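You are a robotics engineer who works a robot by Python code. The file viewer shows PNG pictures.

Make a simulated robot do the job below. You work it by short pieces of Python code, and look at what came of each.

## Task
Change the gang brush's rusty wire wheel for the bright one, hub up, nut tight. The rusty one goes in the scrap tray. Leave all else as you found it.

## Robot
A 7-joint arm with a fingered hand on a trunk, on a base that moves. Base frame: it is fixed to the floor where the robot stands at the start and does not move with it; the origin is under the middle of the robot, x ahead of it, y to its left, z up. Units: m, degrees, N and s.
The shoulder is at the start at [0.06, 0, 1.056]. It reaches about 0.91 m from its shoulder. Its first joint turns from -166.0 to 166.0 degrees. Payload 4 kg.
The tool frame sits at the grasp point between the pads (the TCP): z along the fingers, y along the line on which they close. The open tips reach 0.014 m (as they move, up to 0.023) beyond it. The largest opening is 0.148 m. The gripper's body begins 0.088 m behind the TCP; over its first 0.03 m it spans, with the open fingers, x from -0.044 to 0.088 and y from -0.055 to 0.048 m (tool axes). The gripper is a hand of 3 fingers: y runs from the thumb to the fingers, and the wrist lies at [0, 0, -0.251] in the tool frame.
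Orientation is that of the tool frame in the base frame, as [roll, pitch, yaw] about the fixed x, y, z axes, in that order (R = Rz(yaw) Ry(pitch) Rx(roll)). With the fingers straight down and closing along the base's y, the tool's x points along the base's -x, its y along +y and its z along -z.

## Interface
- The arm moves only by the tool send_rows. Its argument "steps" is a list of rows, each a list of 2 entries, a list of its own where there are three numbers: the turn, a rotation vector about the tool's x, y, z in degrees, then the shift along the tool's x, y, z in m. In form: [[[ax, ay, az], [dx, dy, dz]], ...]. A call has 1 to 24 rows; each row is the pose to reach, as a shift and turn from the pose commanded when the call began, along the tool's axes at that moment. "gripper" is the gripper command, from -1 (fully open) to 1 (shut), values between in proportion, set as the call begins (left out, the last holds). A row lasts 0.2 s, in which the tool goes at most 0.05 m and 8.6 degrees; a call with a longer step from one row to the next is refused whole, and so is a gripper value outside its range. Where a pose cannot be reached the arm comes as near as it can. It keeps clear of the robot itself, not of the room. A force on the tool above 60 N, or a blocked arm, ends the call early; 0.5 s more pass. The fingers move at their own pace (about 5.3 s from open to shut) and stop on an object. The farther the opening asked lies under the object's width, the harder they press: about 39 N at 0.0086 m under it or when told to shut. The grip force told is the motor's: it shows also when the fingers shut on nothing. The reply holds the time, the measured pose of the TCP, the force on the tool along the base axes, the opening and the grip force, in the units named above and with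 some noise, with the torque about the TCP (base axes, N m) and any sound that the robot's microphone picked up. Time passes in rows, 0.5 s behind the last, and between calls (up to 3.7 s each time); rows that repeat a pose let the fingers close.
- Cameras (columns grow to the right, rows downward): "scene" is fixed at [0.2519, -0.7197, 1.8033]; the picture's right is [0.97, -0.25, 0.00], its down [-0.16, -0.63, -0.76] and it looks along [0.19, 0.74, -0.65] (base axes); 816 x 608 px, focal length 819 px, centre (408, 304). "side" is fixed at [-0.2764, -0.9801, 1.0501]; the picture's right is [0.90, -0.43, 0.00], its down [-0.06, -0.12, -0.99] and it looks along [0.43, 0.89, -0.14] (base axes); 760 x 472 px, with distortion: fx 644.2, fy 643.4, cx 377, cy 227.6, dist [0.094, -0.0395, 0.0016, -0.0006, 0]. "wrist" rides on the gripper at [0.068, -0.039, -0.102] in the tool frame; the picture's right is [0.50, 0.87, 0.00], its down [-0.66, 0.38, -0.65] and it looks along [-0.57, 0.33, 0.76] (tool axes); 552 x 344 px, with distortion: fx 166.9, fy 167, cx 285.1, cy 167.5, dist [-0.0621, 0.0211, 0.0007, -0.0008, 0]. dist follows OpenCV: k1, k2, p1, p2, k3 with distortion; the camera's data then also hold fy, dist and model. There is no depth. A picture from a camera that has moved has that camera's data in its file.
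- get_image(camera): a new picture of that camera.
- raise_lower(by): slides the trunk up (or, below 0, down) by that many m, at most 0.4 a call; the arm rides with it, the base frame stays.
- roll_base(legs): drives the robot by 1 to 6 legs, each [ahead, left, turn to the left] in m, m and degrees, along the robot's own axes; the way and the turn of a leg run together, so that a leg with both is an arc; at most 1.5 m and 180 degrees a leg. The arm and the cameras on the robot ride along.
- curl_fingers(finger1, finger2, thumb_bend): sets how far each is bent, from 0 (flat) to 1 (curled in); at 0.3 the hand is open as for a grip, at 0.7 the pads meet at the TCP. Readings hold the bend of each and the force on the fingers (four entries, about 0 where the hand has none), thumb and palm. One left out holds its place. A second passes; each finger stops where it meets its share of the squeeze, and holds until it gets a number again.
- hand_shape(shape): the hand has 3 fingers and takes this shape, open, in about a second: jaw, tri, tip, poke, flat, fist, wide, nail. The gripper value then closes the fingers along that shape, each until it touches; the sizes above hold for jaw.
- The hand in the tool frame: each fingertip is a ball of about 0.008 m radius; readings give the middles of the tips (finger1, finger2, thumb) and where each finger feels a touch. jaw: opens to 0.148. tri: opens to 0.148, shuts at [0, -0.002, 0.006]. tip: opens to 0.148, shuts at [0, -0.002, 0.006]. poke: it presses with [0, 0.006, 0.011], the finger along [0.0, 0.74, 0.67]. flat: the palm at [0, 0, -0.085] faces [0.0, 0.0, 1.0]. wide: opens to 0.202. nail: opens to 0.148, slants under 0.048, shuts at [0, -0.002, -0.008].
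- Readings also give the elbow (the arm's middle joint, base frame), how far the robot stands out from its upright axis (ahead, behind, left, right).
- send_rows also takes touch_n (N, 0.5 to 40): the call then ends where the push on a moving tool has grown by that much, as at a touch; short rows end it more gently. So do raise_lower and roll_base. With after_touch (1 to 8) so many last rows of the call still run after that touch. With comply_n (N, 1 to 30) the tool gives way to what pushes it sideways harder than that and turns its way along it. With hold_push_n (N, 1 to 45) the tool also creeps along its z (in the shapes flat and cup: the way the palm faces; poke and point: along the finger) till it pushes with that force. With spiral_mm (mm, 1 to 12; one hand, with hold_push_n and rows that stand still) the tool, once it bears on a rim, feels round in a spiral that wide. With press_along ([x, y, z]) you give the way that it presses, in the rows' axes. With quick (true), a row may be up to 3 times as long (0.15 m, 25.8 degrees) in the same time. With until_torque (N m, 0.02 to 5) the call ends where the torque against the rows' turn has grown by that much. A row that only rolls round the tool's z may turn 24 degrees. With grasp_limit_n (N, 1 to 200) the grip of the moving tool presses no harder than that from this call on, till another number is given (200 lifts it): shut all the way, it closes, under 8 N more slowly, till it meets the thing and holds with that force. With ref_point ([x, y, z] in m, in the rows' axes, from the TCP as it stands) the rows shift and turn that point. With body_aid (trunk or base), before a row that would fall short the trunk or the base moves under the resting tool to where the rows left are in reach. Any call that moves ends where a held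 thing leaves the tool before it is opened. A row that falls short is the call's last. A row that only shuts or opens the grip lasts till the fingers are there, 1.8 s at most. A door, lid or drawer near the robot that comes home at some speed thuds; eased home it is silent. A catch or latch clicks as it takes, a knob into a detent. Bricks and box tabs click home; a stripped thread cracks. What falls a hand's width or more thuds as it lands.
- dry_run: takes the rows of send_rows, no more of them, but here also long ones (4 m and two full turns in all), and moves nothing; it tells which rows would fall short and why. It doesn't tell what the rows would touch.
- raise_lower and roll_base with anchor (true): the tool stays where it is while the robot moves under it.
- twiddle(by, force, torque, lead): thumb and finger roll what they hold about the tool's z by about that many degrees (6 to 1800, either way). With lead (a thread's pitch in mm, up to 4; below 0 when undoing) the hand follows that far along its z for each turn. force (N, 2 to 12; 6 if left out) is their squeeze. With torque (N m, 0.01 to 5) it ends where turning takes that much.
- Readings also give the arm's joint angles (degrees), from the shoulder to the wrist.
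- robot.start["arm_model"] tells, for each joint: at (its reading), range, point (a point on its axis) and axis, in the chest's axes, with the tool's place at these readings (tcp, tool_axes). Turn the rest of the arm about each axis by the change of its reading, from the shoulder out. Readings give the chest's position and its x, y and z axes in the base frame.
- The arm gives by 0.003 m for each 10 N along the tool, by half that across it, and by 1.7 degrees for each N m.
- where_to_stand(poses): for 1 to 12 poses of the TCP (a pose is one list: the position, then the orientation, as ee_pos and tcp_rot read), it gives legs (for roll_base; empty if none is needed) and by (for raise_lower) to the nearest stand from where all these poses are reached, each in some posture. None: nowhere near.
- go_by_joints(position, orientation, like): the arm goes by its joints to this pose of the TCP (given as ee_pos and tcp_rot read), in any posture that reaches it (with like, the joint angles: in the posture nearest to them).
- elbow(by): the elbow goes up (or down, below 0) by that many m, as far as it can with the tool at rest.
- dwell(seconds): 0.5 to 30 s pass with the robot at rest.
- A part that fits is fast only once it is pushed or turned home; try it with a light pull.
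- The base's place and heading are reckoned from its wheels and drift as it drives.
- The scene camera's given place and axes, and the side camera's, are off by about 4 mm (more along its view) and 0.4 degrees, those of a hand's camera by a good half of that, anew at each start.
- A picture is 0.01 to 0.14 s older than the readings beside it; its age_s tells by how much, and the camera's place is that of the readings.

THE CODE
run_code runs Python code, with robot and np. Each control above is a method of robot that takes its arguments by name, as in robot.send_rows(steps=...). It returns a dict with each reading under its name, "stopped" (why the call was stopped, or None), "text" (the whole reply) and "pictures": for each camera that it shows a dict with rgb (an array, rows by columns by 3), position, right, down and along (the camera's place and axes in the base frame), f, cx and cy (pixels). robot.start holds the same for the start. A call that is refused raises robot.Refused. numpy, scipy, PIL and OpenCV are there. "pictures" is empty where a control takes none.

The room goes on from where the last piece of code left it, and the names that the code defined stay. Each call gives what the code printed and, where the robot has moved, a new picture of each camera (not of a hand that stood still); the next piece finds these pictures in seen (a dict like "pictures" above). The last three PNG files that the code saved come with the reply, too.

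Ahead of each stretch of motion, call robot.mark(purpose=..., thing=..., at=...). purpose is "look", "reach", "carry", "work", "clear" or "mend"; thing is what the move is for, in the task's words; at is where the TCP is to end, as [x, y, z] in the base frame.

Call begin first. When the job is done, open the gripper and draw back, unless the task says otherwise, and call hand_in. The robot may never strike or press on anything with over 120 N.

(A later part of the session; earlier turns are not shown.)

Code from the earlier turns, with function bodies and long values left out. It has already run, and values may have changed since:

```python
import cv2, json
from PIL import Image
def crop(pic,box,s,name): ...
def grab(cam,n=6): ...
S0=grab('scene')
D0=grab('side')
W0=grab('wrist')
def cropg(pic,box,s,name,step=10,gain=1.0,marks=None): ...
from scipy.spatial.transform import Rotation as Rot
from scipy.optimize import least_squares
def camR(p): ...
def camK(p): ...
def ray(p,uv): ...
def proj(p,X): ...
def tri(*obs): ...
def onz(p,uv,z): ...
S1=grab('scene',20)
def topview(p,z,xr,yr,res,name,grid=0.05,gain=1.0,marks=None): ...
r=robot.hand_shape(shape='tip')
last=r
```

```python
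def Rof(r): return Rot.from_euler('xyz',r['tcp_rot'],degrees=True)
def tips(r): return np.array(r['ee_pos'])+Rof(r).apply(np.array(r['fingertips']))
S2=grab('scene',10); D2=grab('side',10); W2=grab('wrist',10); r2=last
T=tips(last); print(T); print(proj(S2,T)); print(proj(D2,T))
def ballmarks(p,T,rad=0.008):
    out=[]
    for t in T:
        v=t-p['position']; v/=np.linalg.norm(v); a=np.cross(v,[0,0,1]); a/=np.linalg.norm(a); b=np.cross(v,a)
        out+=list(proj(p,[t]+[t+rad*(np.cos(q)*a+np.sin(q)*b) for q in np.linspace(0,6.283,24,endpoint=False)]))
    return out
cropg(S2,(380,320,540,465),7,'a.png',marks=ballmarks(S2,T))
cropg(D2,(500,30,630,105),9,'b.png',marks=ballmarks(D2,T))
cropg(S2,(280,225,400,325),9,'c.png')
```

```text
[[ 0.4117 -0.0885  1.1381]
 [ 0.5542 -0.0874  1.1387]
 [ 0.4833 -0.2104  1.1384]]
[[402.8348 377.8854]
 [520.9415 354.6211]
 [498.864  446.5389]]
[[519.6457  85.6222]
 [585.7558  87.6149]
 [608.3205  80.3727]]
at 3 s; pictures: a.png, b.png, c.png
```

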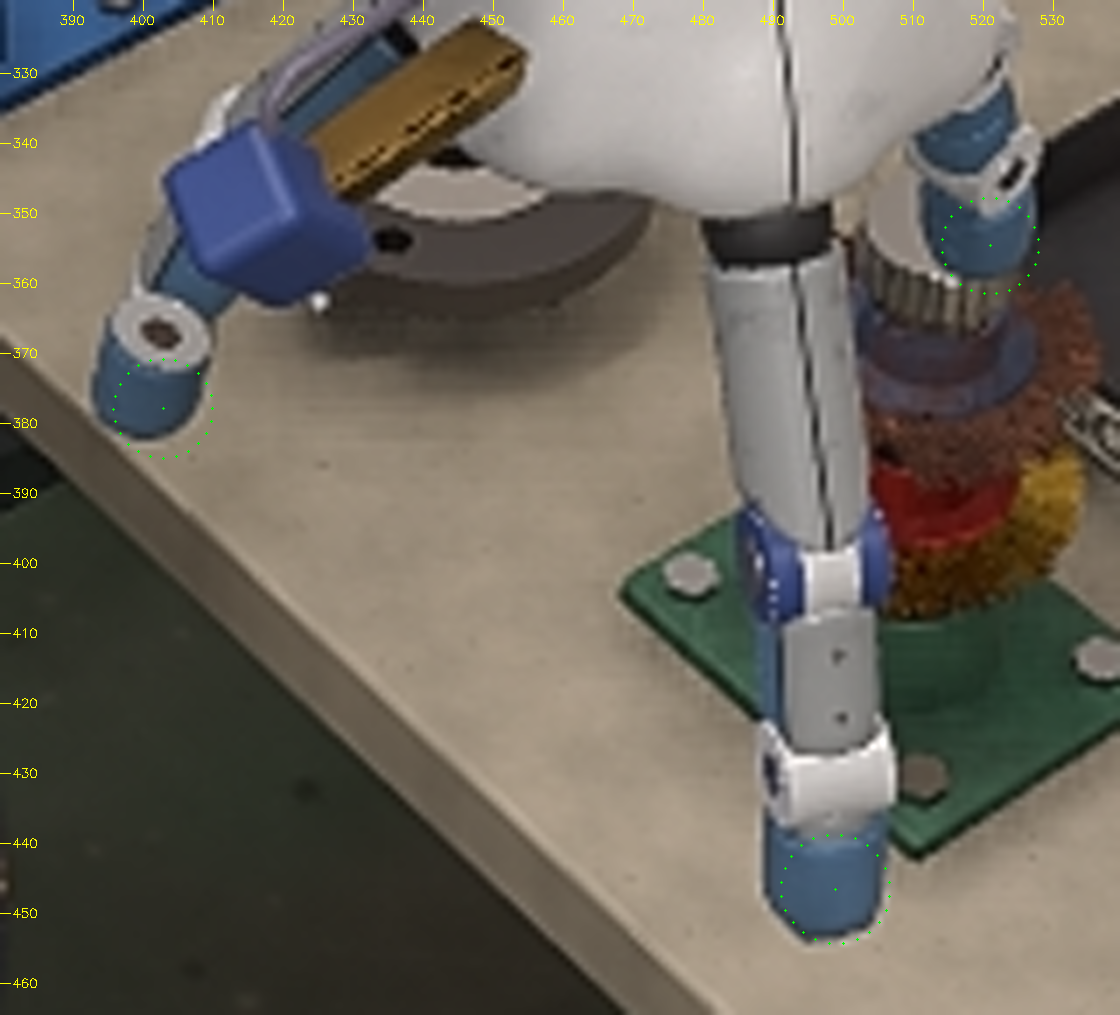

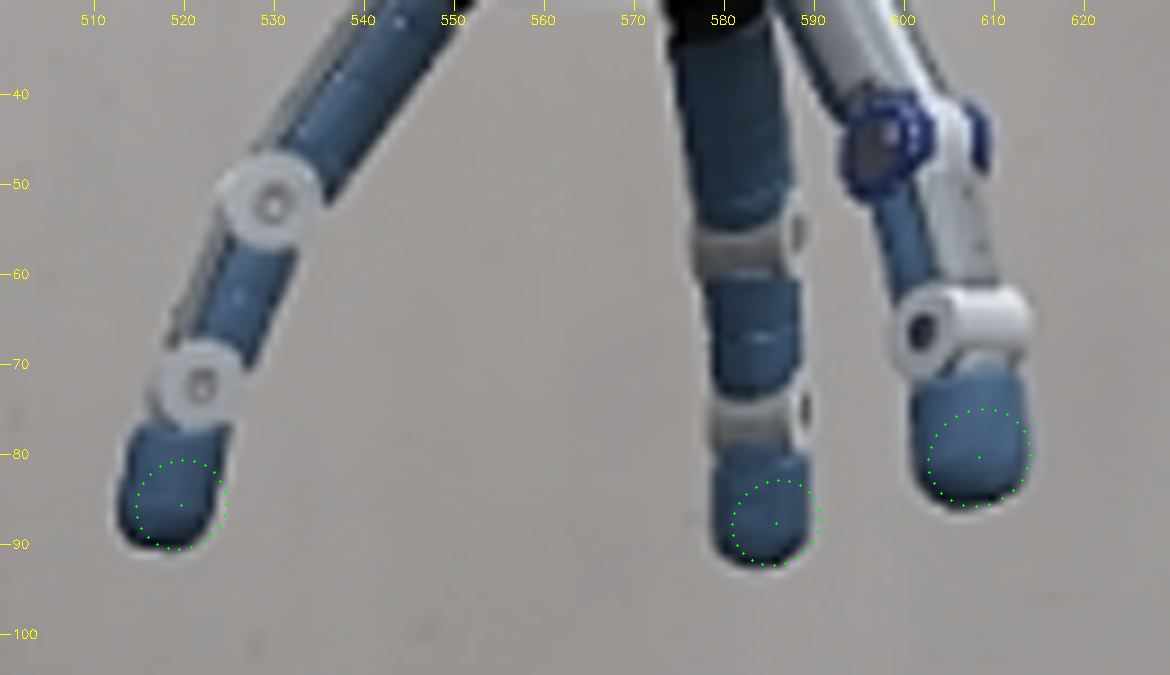

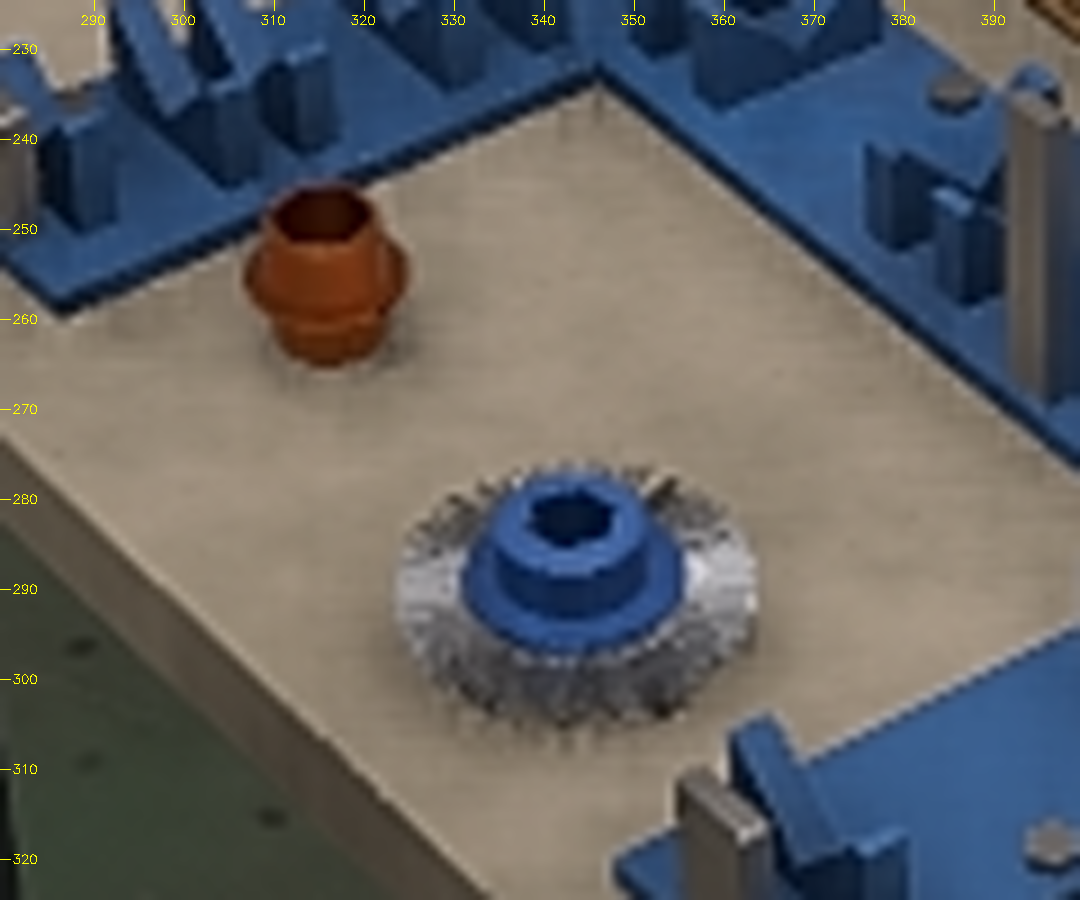

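```python
from scipy.interpolate import PchipInterpolator
def Rdown(yaw): return Rot.from_euler('xyz',[180,0,yaw],degrees=True)
cmd={'p':np.array([0.4833,-0.1286,1.1443]),'R':Rdown(180.3),'yaw':180.3}
def gval(w): return float(np.clip(1-2*w/0.148,-1,1))
def torows(poses):
    Ri=cmd['R'].inv()
    return [[list(map(float,np.degrees((Ri*Rdown(q[3])).as_rotvec()))),list(map(float,Ri.apply(np.array(q[:3])-cmd['p'])))] for q in poses]
def path(wps,vmax=0.042,amax=8.0,blend=0.03,nmin=2):
    # waypoints [x,y,z,yaw]; corners rounded, eased at both ends
    W=[np.r_[cmd['p'],cmd['yaw']]]+[np.array(w,float) for w in wps]
    pts=[W[0]]
    for i in range(1,len(W)-1):
        a,b,c=W[i-1],W[i],W[i+1]
        la,lc=np.linalg.norm((b-a)[:3]),np.linalg.norm((c-b)[:3])
        p0=b+(a-b)*min(.5,blend/max(la,1e-6)); p2=b+(c-b)*min(.5,blend/max(lc,1e-6))
        for t in np.linspace(0,1,12): pts.append((1-t)**2*p0+2*t*(1-t)*b+t*t*p2)
    pts.append(W[-1]); pts=np.array(pts); d=np.diff(pts,axis=0)
    s=np.r_[0,np.cumsum(np.maximum(np.linalg.norm(d[:,:3],axis=1)/vmax,np.abs(d[:,3])/amax)+1e-9)]
    n=nmin
    while True:
        w=np.array([min(1,(i+.8)/2.5,(n-1-i+.6)/2.5) for i in range(n)])
        if w.sum()>=s[-1]: break
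        n+=1
    u=np.cumsum(w)/w.sum()*s[-1]
    return [np.array([np.interp(x,s,pts[:,k]) for k in range(4)]) for x in u]
LOG=[]
def show(r):
    skip=('elbow','trunk','robot x','stands out','chest','shape')
    print('\n'.join(l for l in r['text'].split('\n') if not l.startswith(skip))); print('stopped:',r['stopped']); print('--')
def sync(r):
    cmd['p']=np.array(r['ee_pos']); cmd['R']=Rof(r); y=r['tcp_rot'][2]; cmd['yaw']=cmd['yaw']+(y-cmd['yaw']+180)%360-180
def send(poses,**kw):
    global last
    r=robot.send_rows(steps=torows(poses),**kw); last=r; LOG.append(r)
    if r['stopped'] or 'hold_push_n' in kw or 'comply_n' in kw: sync(r)
    else:
        q=poses[-1]; cmd['p']=np.array(q[:3],float); cmd['R']=Rdown(q[3]); cmd['yaw']=float(q[3])
    show(r); return r
ps=path([[0.634,0.092,1.06,98],[0.634,0.092,1.005,90]],blend=0.05)
print(len(ps)); d=robot.dry_run(steps=torows(ps)); print(d['text'])
```

```text
14
every row is in reach
fingertips at the last pose, as now bent (base frame): [[0.675, 0.163, 0.999], [0.675, 0.021, 0.999], [0.552, 0.092, 0.999]]
at 3 s; pictures: scene, wrist, side
```

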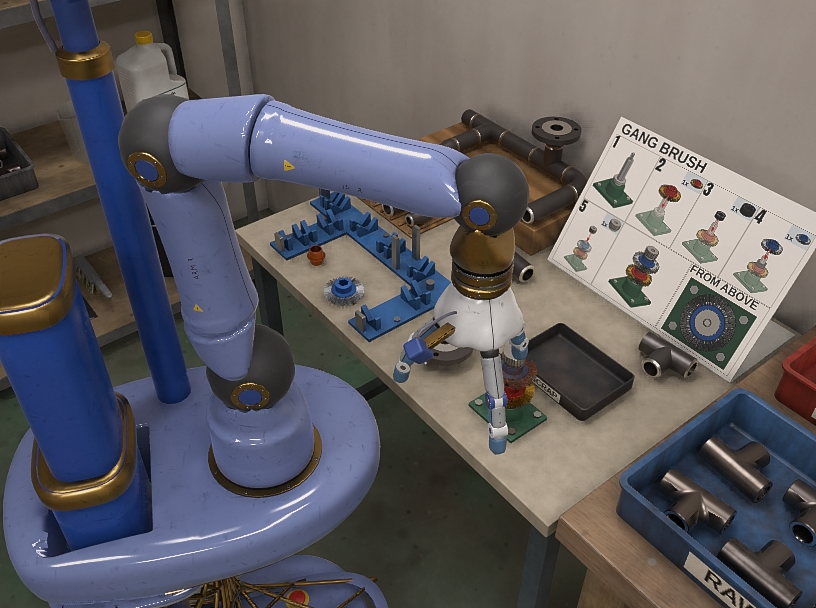

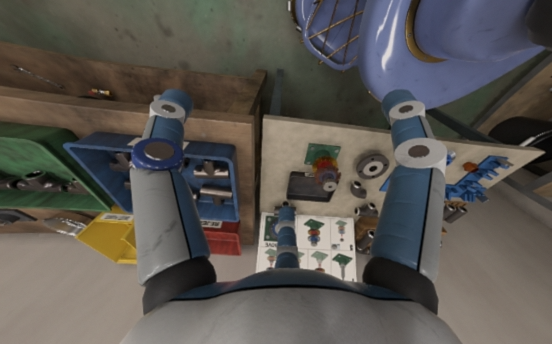

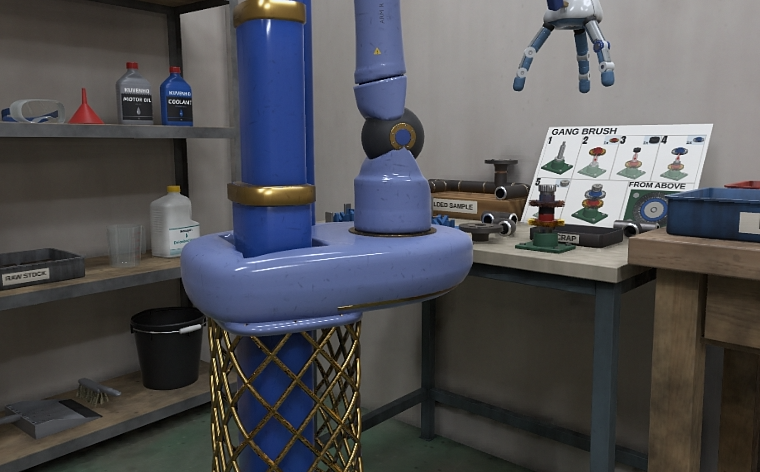

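```python
ps=path([[0.634,0.092,1.05,98],[0.634,0.092,0.992,90]],blend=0.05)
r=send(ps,gripper=gval(0.056))
S3=grab('scene',8); D3=grab('side',8); W3=grab('wrist',8); r3=last
T=tips(last); print(T); print(proj(S3,T)); print(proj(D3,T)); print(proj(W3,T))
cropg(S3,(465,290,575,400),9,'a.png',marks=ballmarks(S3,T))
cropg(D3,(500,135,600,225),10,'b.png',marks=ballmarks(D3,T))
cropg(W3,(205,70,365,210),7,'c.png',marks=ballmarks(W3,T))
```

```text
t: 6.1
ee_pos: [0.6334, 0.0926, 0.9932]
tcp_rot: [180.0, 0.3, 90.0]
wrist_force: [-0.1, -1.1, -0.4]
ft_torque: [0.0, -0.01, 0.0]
gripper_width: 0.0554
finger_force: 0.1
bend: [0.55, 0.55, 0.55]
finger forces: [0.0, 0.0, 0.0, 0.0, 0.1, 0.0]
fingertips: [[0.0314, 0.0173, 0.0059], [-0.0306, 0.0181, 0.0058], [-0.0003, -0.036, 0.0059]]
joint angles: [-4.4, 9.6, 1.6, 111.8, -0.6, 58.6, 6.6]
joints allow a turn about the tool's z of: [170.0, -180.0]
stopped: None
--
[[0.6507 0.124  0.9871]
 [0.6515 0.062  0.9876]
 [0.5974 0.0923 0.9873]]
[[522.3029 321.1917]
 [538.1798 348.5037]
 [495.6964 341.2667]]
[[545.355  168.6775]
 [565.8731 169.6237]
 [535.0006 169.7569]]
[[329.3453 135.2055]
 [287.1501 186.0662]
 [244.5195 135.8873]]
at 6 s; pictures: scene, wrist, side, a.png, b.png, c.png
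```

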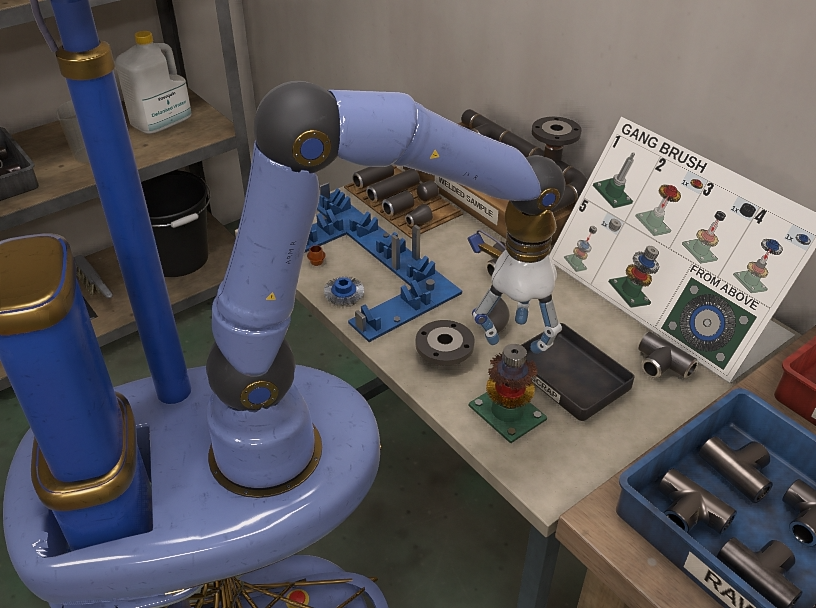

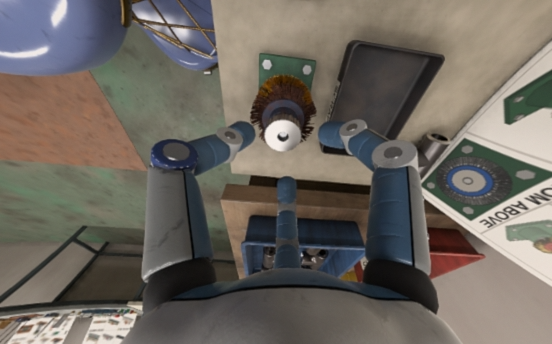

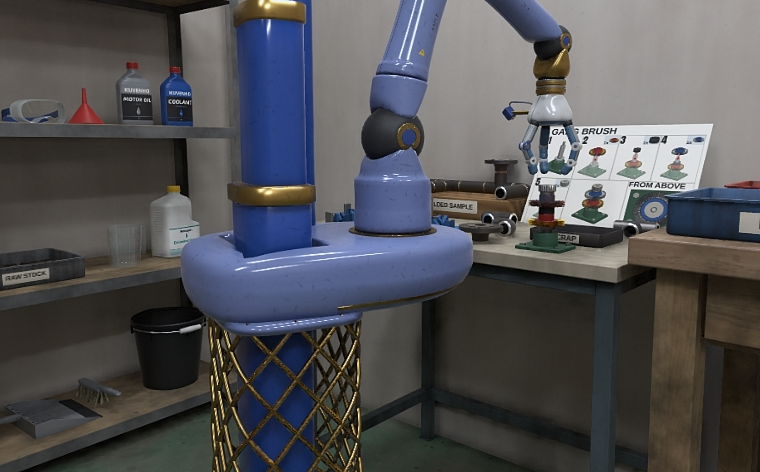

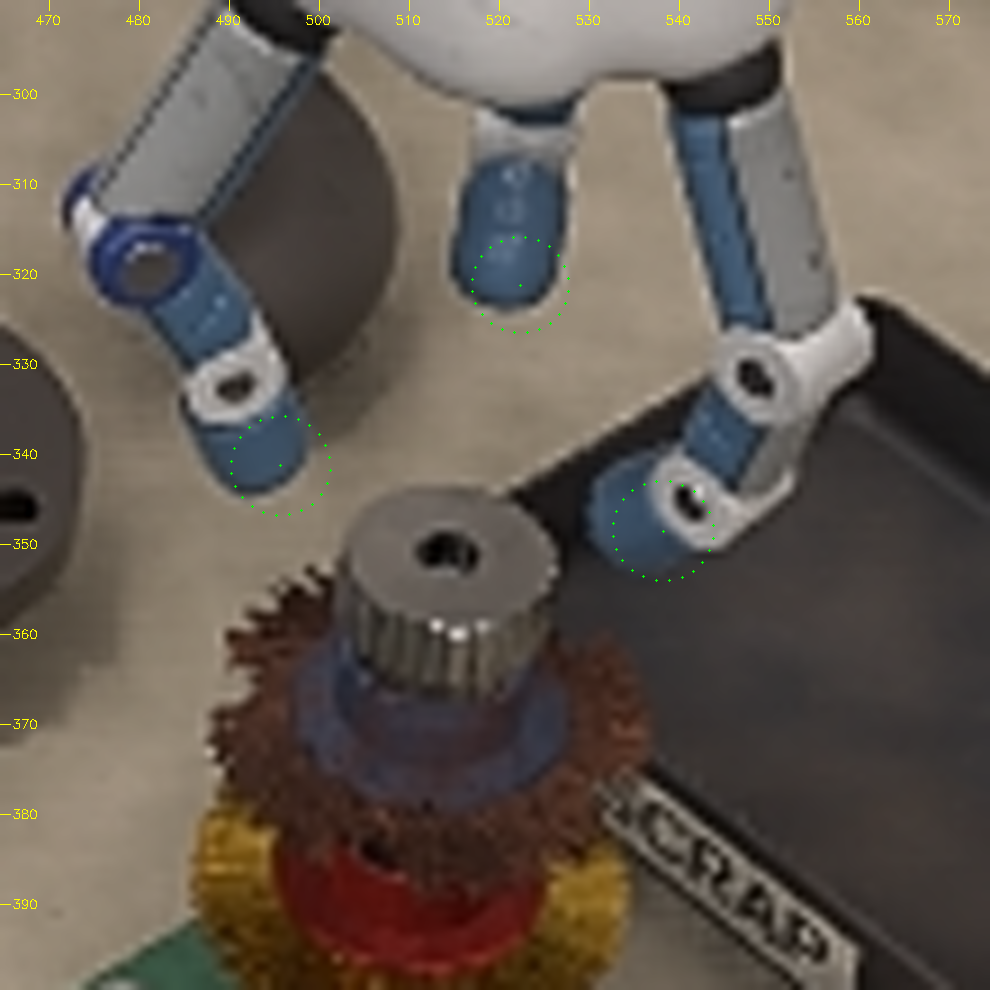

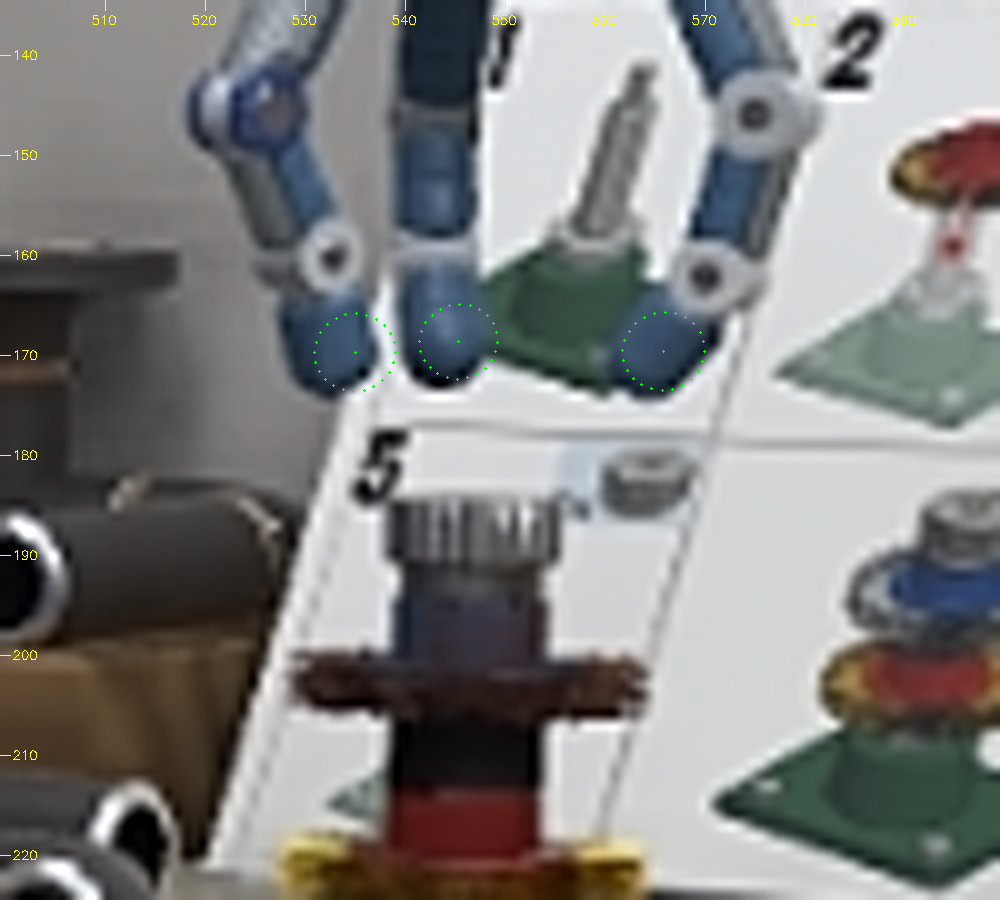

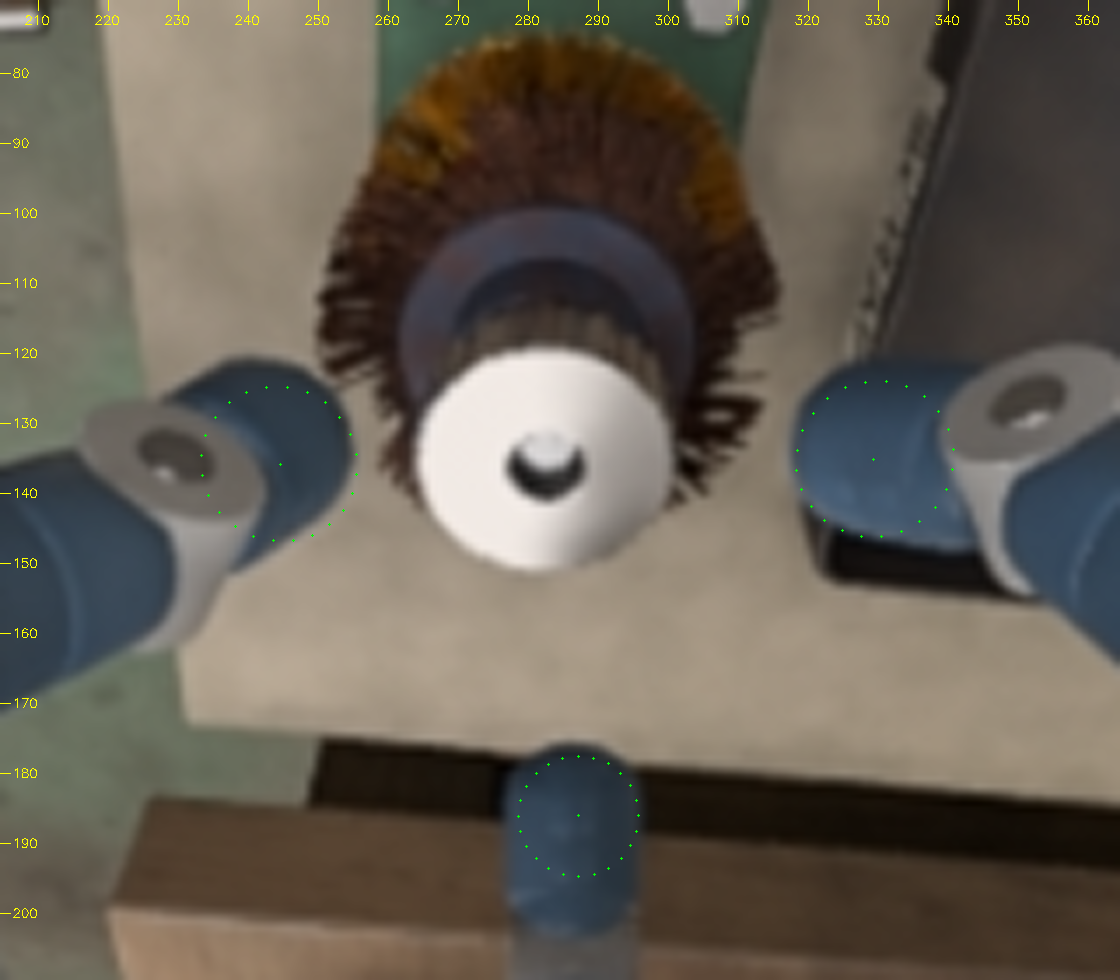

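```python
oS=np.array([-2.3,-2.3]); oD=np.array([-1.9,0.5]); oW=np.array([-0.6,-1.2])
nS=np.array([514.4,351.2]); nD=np.array([546.9,184.6]); nW=np.array([282.5,136.1])
print(tri((S3,nS-oS),(D3,nD-oD)))
print(tri((S3,nS-oS),(D3,nD-oD),(W3,nW-oW)))
print(onz(W3,nW-oW,0.956),onz(W3,nW,0.956),onz(S3,nS-oS,0.956))
print(W3['position'],[robot.get_image(camera='wrist')['pictures']['wrist']['position'] for i in range(4)])
def circ(c,rad,n=48): return np.array([[c[0]+rad*np.cos(q),c[1]+rad*np.sin(q),c[2]] for q in np.linspace(0,2*np.pi,n,endpoint=False)])
def fitcirc(P):
    P=np.array(P); f=least_squares(lambda q:np.hypot(P[:,0]-q[0],P[:,1]-q[1])-q[2],[P[:,0].mean(),P[:,1].mean(),0.015]); return f.x,np.abs(f.fun).max()
print(fitcirc([onz(W3,np.array(u)-oW,0.956) for u in [(264,135),(300.7,135),(282.5,119.2),(282.5,151.3)]]))
for v in (184.6,191,194.3,200.7,206,213.5): 
    o,d=ray(D3,np.array([546.6,v])-oD); t=(0.092-o[1])/d[1]; print(v,o+t*d)
```

```text
(array([0.6318, 0.0892, 0.9569]), [array([0.1, 0.1]), array([-0.1, -0.1])])
(array([0.6315, 0.0892, 0.9568]), [array([-0. ,  0.2]), array([-0.2, -0. ]), array([0.3, 0.4])])
[0.6312 0.089  0.956 ] [0.6301 0.0898 0.956 ] [0.632  0.0902 0.956 ]
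[0.5924 0.1614 1.094 ] [array([0.5924, 0.1614, 1.094 ]), array([0.5924, 0.1614, 1.094 ]), array([0.5924, 0.1614, 1.094 ]), array([0.5924, 0.1614, 1.094 ])]
(array([0.6313, 0.0887, 0.0174]), np.float64(3.7057347693495585e-05))
184.6 [0.6337 0.092  0.9565]
191 [0.6344 0.092  0.9431]
194.3 [0.6347 0.092  0.9361]
200.7 [0.6353 0.092  0.9225]
206 [0.6359 0.092  0.9113]
213.5 [0.6366 0.092  0.8953]
at 6 s; pictures: none, as the robot has not moved
```

```python
robot.mark(purpose="reach",thing="gang brush's nut",at=[0.6315,0.0892,0.956])
r=send(path([[0.6318,0.0889,0.9555,90]],vmax=0.02),gripper=gval(0.045))
def look(n=6,cs=(514,351),cd=(547,190),cw=(285,150),mk=False):
    global S,D,W
    S=grab('scene',n); D=grab('side',n); W=grab('wrist',n)
    cropg(S,(cs[0]-45,cs[1]-40,cs[0]+45,cs[1]+45),9,'a.png')
    cropg(D,(cd[0]-40,cd[1]-35,cd[0]+40,cd[1]+35),11,'b.png',gain=1.2)
    cropg(W,(cw[0]-65,cw[1]-60,cw[0]+65,cw[1]+50),7,'c.png')
look()
```

```text
t: 7.3
ee_pos: [0.6313, 0.0899, 0.9569]
tcp_rot: [180.0, 0.3, 90.0]
wrist_force: [0.0, -0.6, 0.2]
ft_torque: [0.0, -0.04, 0.0]
gripper_width: 0.0459
finger_force: 0.0
bend: [0.58, 0.58, 0.58]
finger forces: [0.0, 0.0, 0.0, 0.0, 0.1, 0.0]
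fingertips: [[0.0259, 0.0149, 0.0066], [-0.0252, 0.0151, 0.0058], [-0.0004, -0.0314, 0.0061]]
joint angles: [-4.1, 12.4, 1.5, 115.5, -0.7, 52.2, 6.2]
joints allow a turn about the tool's z of: [170.0, -230.0]
stopped: None
--
at 7 s; pictures: scene, wrist, side, a.png, b.png, c.png
```

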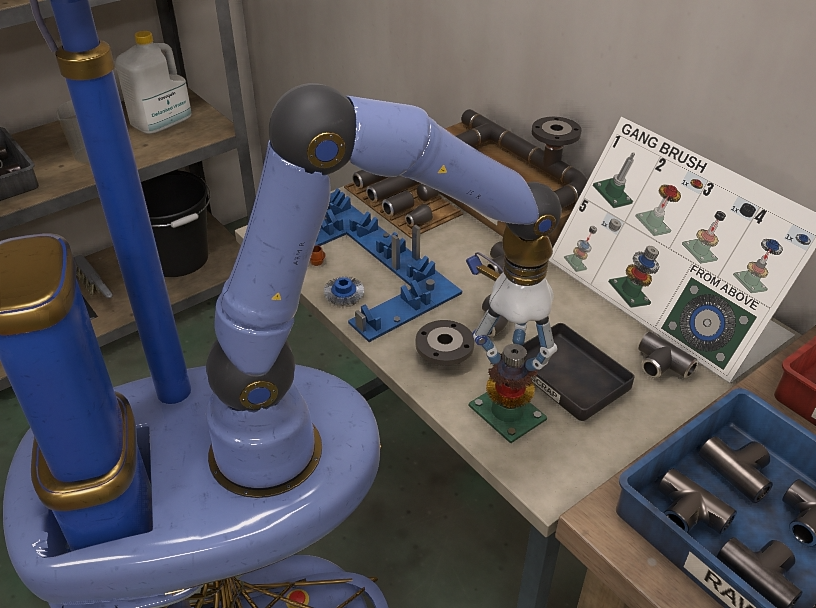

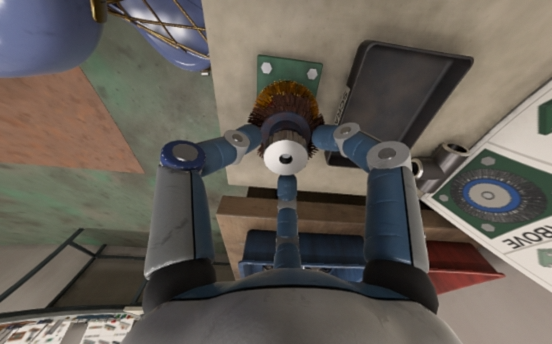

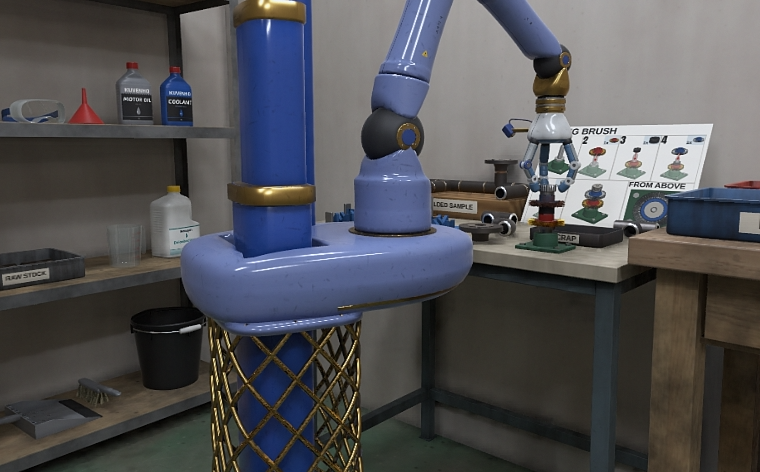

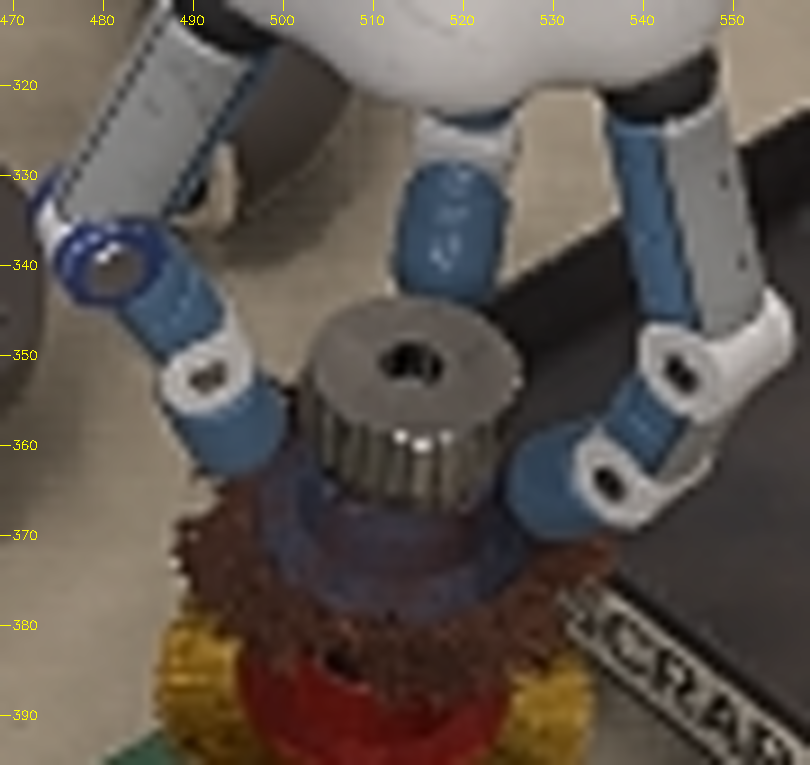

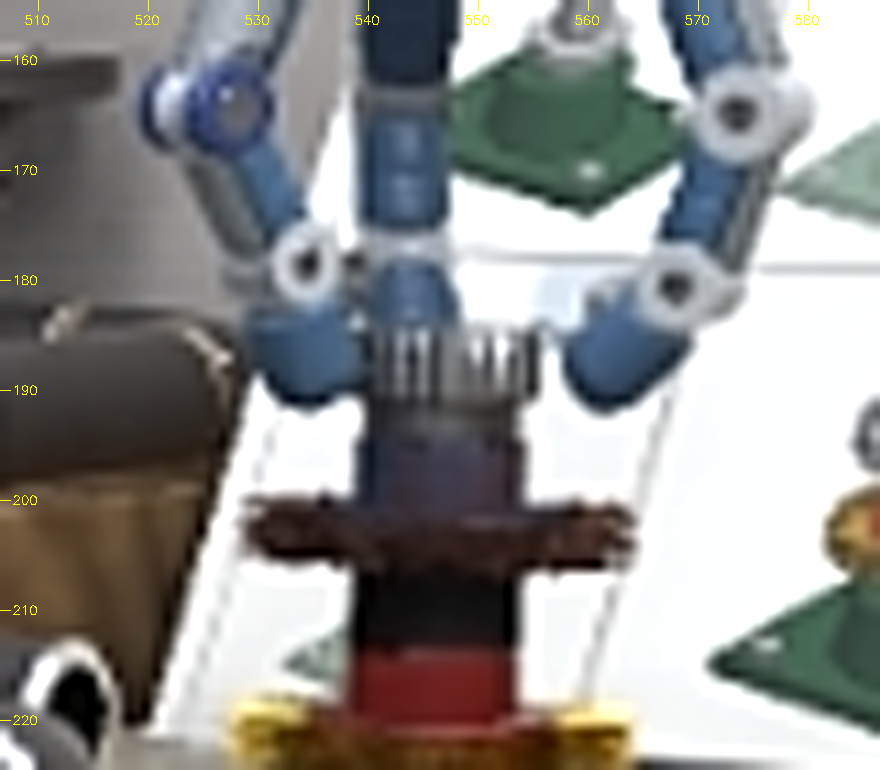

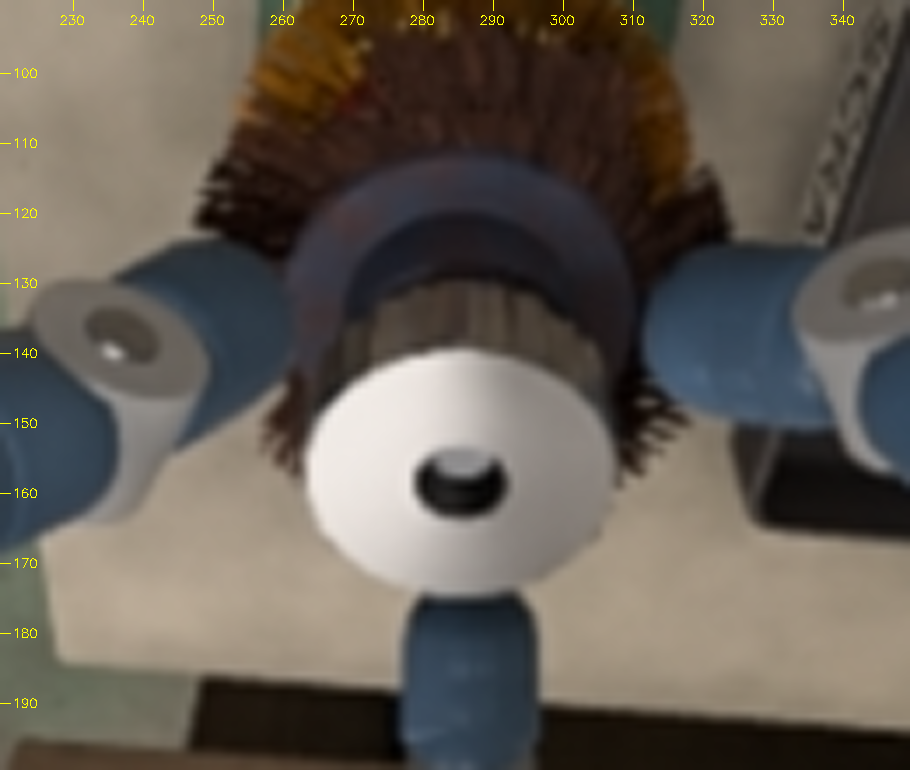

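```python
S4,D4,W4,r4=S,D,W,last
print(onz(W4,np.array([285.5,158.6])-oW,0.9567))
robot.mark(purpose="work",thing="gang brush's nut",at=[0.6315,0.0892,0.966])
r=robot.twiddle(by=-360,force=10,torque=0.9,lead=-1.5); last=r; LOG.append(r); show(r); sync(r)
look()
```

```text
[0.6332 0.0883 0.9567]
t: 28.9
ee_pos: [0.63, 0.0885, 0.9566]
tcp_rot: [-179.6, -0.5, -89.6]
wrist_force: [-0.2, 0.9, -0.1]
mean force: [0.0, -0.22, -0.08]
ft_torque: [-0.02, -0.01, -0.01]
gripper_width: 0.0427
finger_force: 0.2
bend: [0.59, 0.59, 0.58]
finger forces: [0.1, 0.0, 0.0, 0.1, 0.0, 0.0]
fingertips: [[0.0248, 0.0146, 0.0054], [-0.0241, 0.0143, 0.0056], [0.0002, -0.0287, 0.0064]]
joint angles: [46.4, 21.1, 61.2, 116.1, -23.2, 55.4, -153.3]
fingers rolled: -360.0
strokes: 3
stopped: None
--
at 29 s; pictures: scene, wrist, side, a.png, b.png, c.png
```

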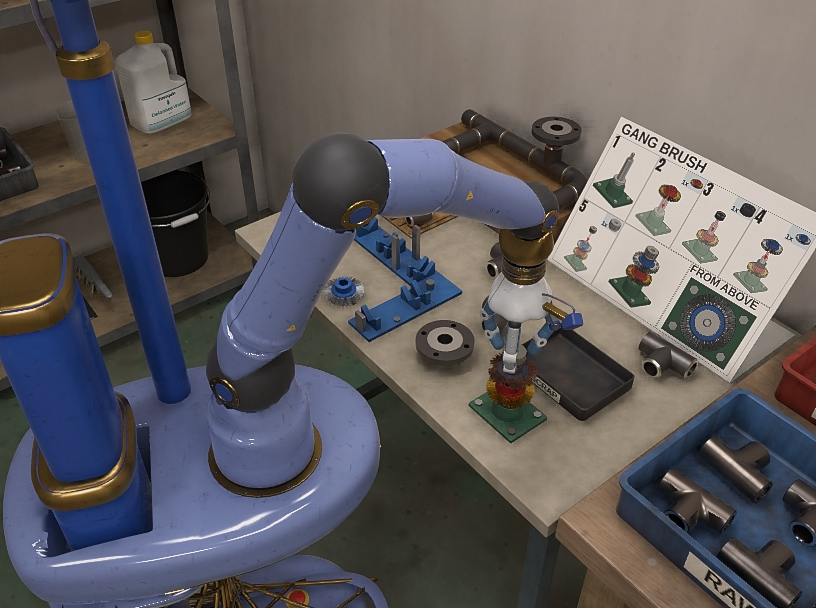

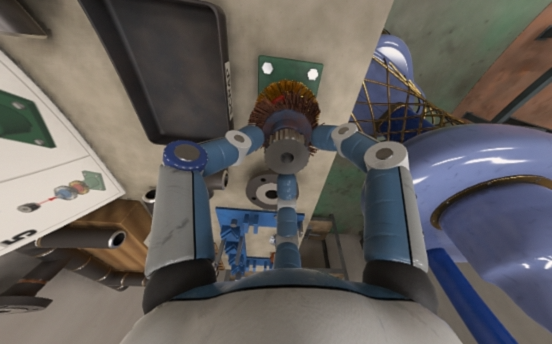

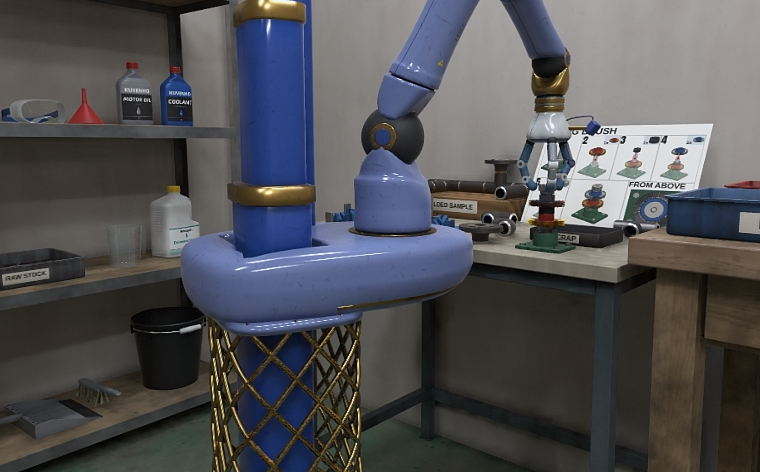

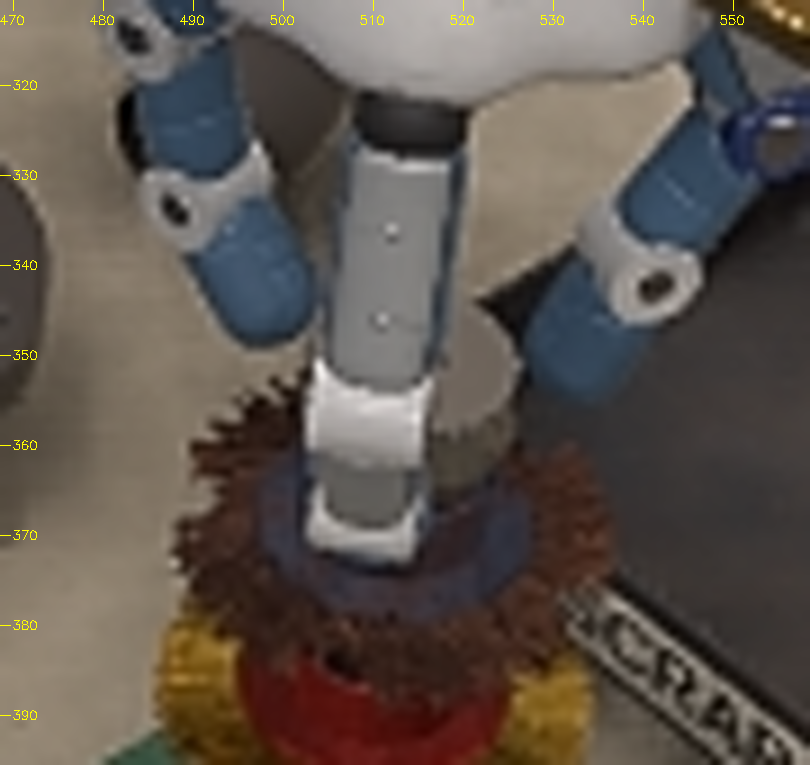

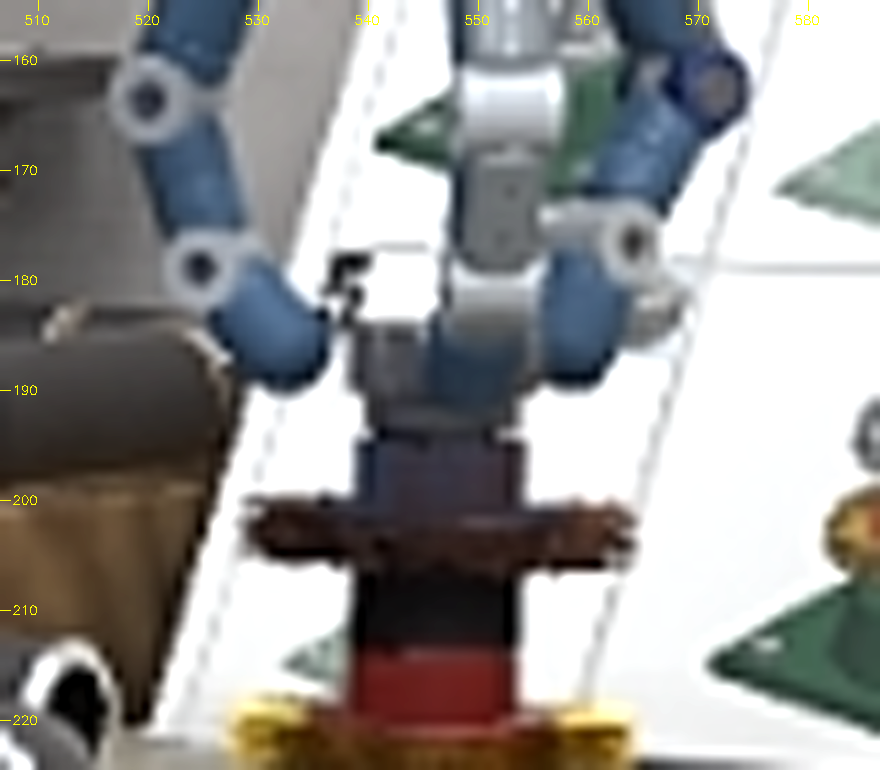

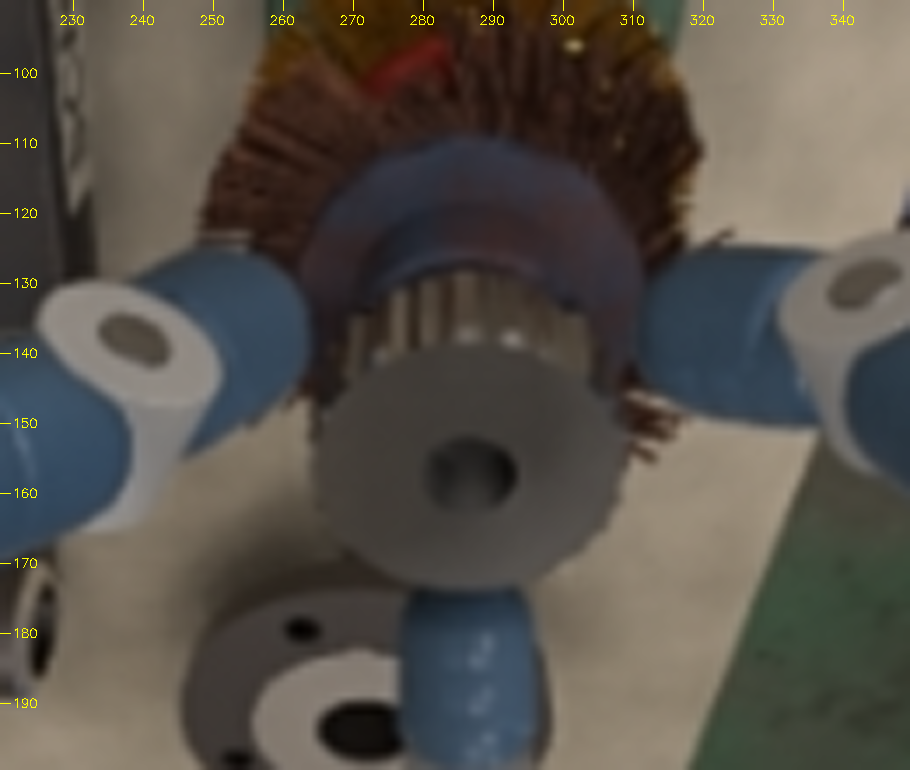

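```python
S5,D5,W5,r5=S,D,W,last
np.set_printoptions(linewidth=200)
for nm,p in (('D0',D0),('D3',D3),('D5',D5)):
    g=p['rgbf'].mean(2); print(nm); print(g[181:197,536:547].round(0).astype(int))
print(onz(W5,np.array([286.8,157.6])-oW,0.958))
```

```text
D0
[[ 98  72  83  44 198 225 219 219 219 220 219]
 [150 204 114  60 207 226 219 219 220 220 220]
 [ 21 168  50 129 234 229 227 226 226 226 226]
 [ 14  44  65 161 187 187 183 182 174 177 171]
 [106 124 118  64  75 108  98 145 127 164  96]
 [231 239 152  62  55  98  72 133  82 142  62]
 [220 229 144  62  57  86  71 115  56 114  63]
 [219 227 144  59  57  81  75 123  66 109  62]
 [219 227 142  56  56  79  72 110  64 107  62]
 [219 228 142  43  55  79  76 104  70 106  62]
 [219 225 206 143  50  33  45  59  48  66  45]
 [219 220 229 222  68  39  42  52  55  69  58]
 [219 218 226 221  66  41  48  57  63  76  73]
 [218 220 228 172  55  44  50  53  57  64  69]
 [218 221 224  98  34  48  51  47  44  43  62]
 [218 220 228  94  32  47  48  49  50  50  58]]
D3
[[ 96  69  81  43 194 221 215 215 215 215 215]
 [147 200 110  58 203 221 216 215 215 216 216]
 [ 21 164  49 126 229 225 222 221 222 222 222]
 [ 13  42  63 156 179 180 174 173 162 167 160]
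 [105 122 115  57  64  99  92 138 121 162  91]
 [226 234 148  55  46  93  73 133  84 147  65]
 [216 224 139  57  50  85  71 115  57 116  66]
 [214 223 140  57  51  81  76 123  68 111  66]
 [214 222 138  52  50  79  73 110  68 108  65]
 [214 222 138  40  50  78  76 105  73 108  65]
 [213 220 201 138  49  34  45  57  46  64  46]
 [213 215 224 215  66  38  41  51  56  69  57]
 [213 212 220 215  66  41  46  58  65  77  76]
 [212 214 222 167  54  43  48  53  57  64  72]
 [212 214 218  96  33  48  51  48  45  43  63]
 [210 214 221  92  33  49  50  51  52  52  58]]
D5
[[ 98  72  83  44 197 224 218 218 219 225 193]
 [155 203 114  61 208 227 221 222 223 233 221]
 [ 26 167  51 140 233 224 219 218 220 226 112]
 [ 55  89  44  72 102 123 111 112 121 132  55]
 [ 55 116 126  59  53  91  58  55  68 118  48]
 [ 42 170 160  60  60  90  70  63  63  73  43]
 [ 30 196 150  58  60  78  70  63  63  59  43]
 [ 93 236 146  54  60  71  66  64  63  52  39]
 [209 227 140  47  58  69  72  62  61  49  39]
 [231 218 173  97  56  58  65  53  53  47  38]
 [219 213 224 211  68  42  48  45  43  39  36]
 [218 216 222 228  66  40  50  55  57  57  56]
 [217 216 223 225  79  34  47  54  56  57  55]
 [217 219 225 179 132  18  20  25  27  30  39]
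 [217 220 224  97  31  41  47  43  37  29  46]
 [216 220 228  96  32  48  50  49  49  47  51]]
[0.6288 0.0884 0.958 ]
at 29 s; pictures: none, as the robot has not moved
```

```python
robot.mark(purpose="work",thing="gang brush's nut",at=[0.631,0.0885,0.965])
r=robot.twiddle(by=-1800,force=6,lead=-1.5); last=r; LOG.append(r); show(r); sync(r)
look()
```

```text
t: 90.4
ee_pos: [0.6315, 0.0888, 0.9613]
tcp_rot: [-179.5, -0.5, -49.3]
wrist_force: [0.6, -0.9, 0.4]
mean force: [0.11, 0.11, -0.07]
ft_torque: [-0.02, 0.03, 0.05]
gripper_width: 0.0427
finger_force: 0.1
bend: [0.58, 0.58, 0.58]
finger forces: [0.1, 0.0, 0.1, 0.0, 0.0, 0.1]
fingertips: [[0.0254, 0.0155, 0.0064], [-0.0264, 0.0148, 0.0058], [0.0001, -0.0299, 0.0054]]
joint angles: [58.6, 42.6, 87.0, 115.9, -46.9, 68.9, -172.6]
fingers rolled: -940.0
strokes: 6
stopped: None
--
at 90 s; pictures: scene, wrist, side, a.png, b.png, c.png
```

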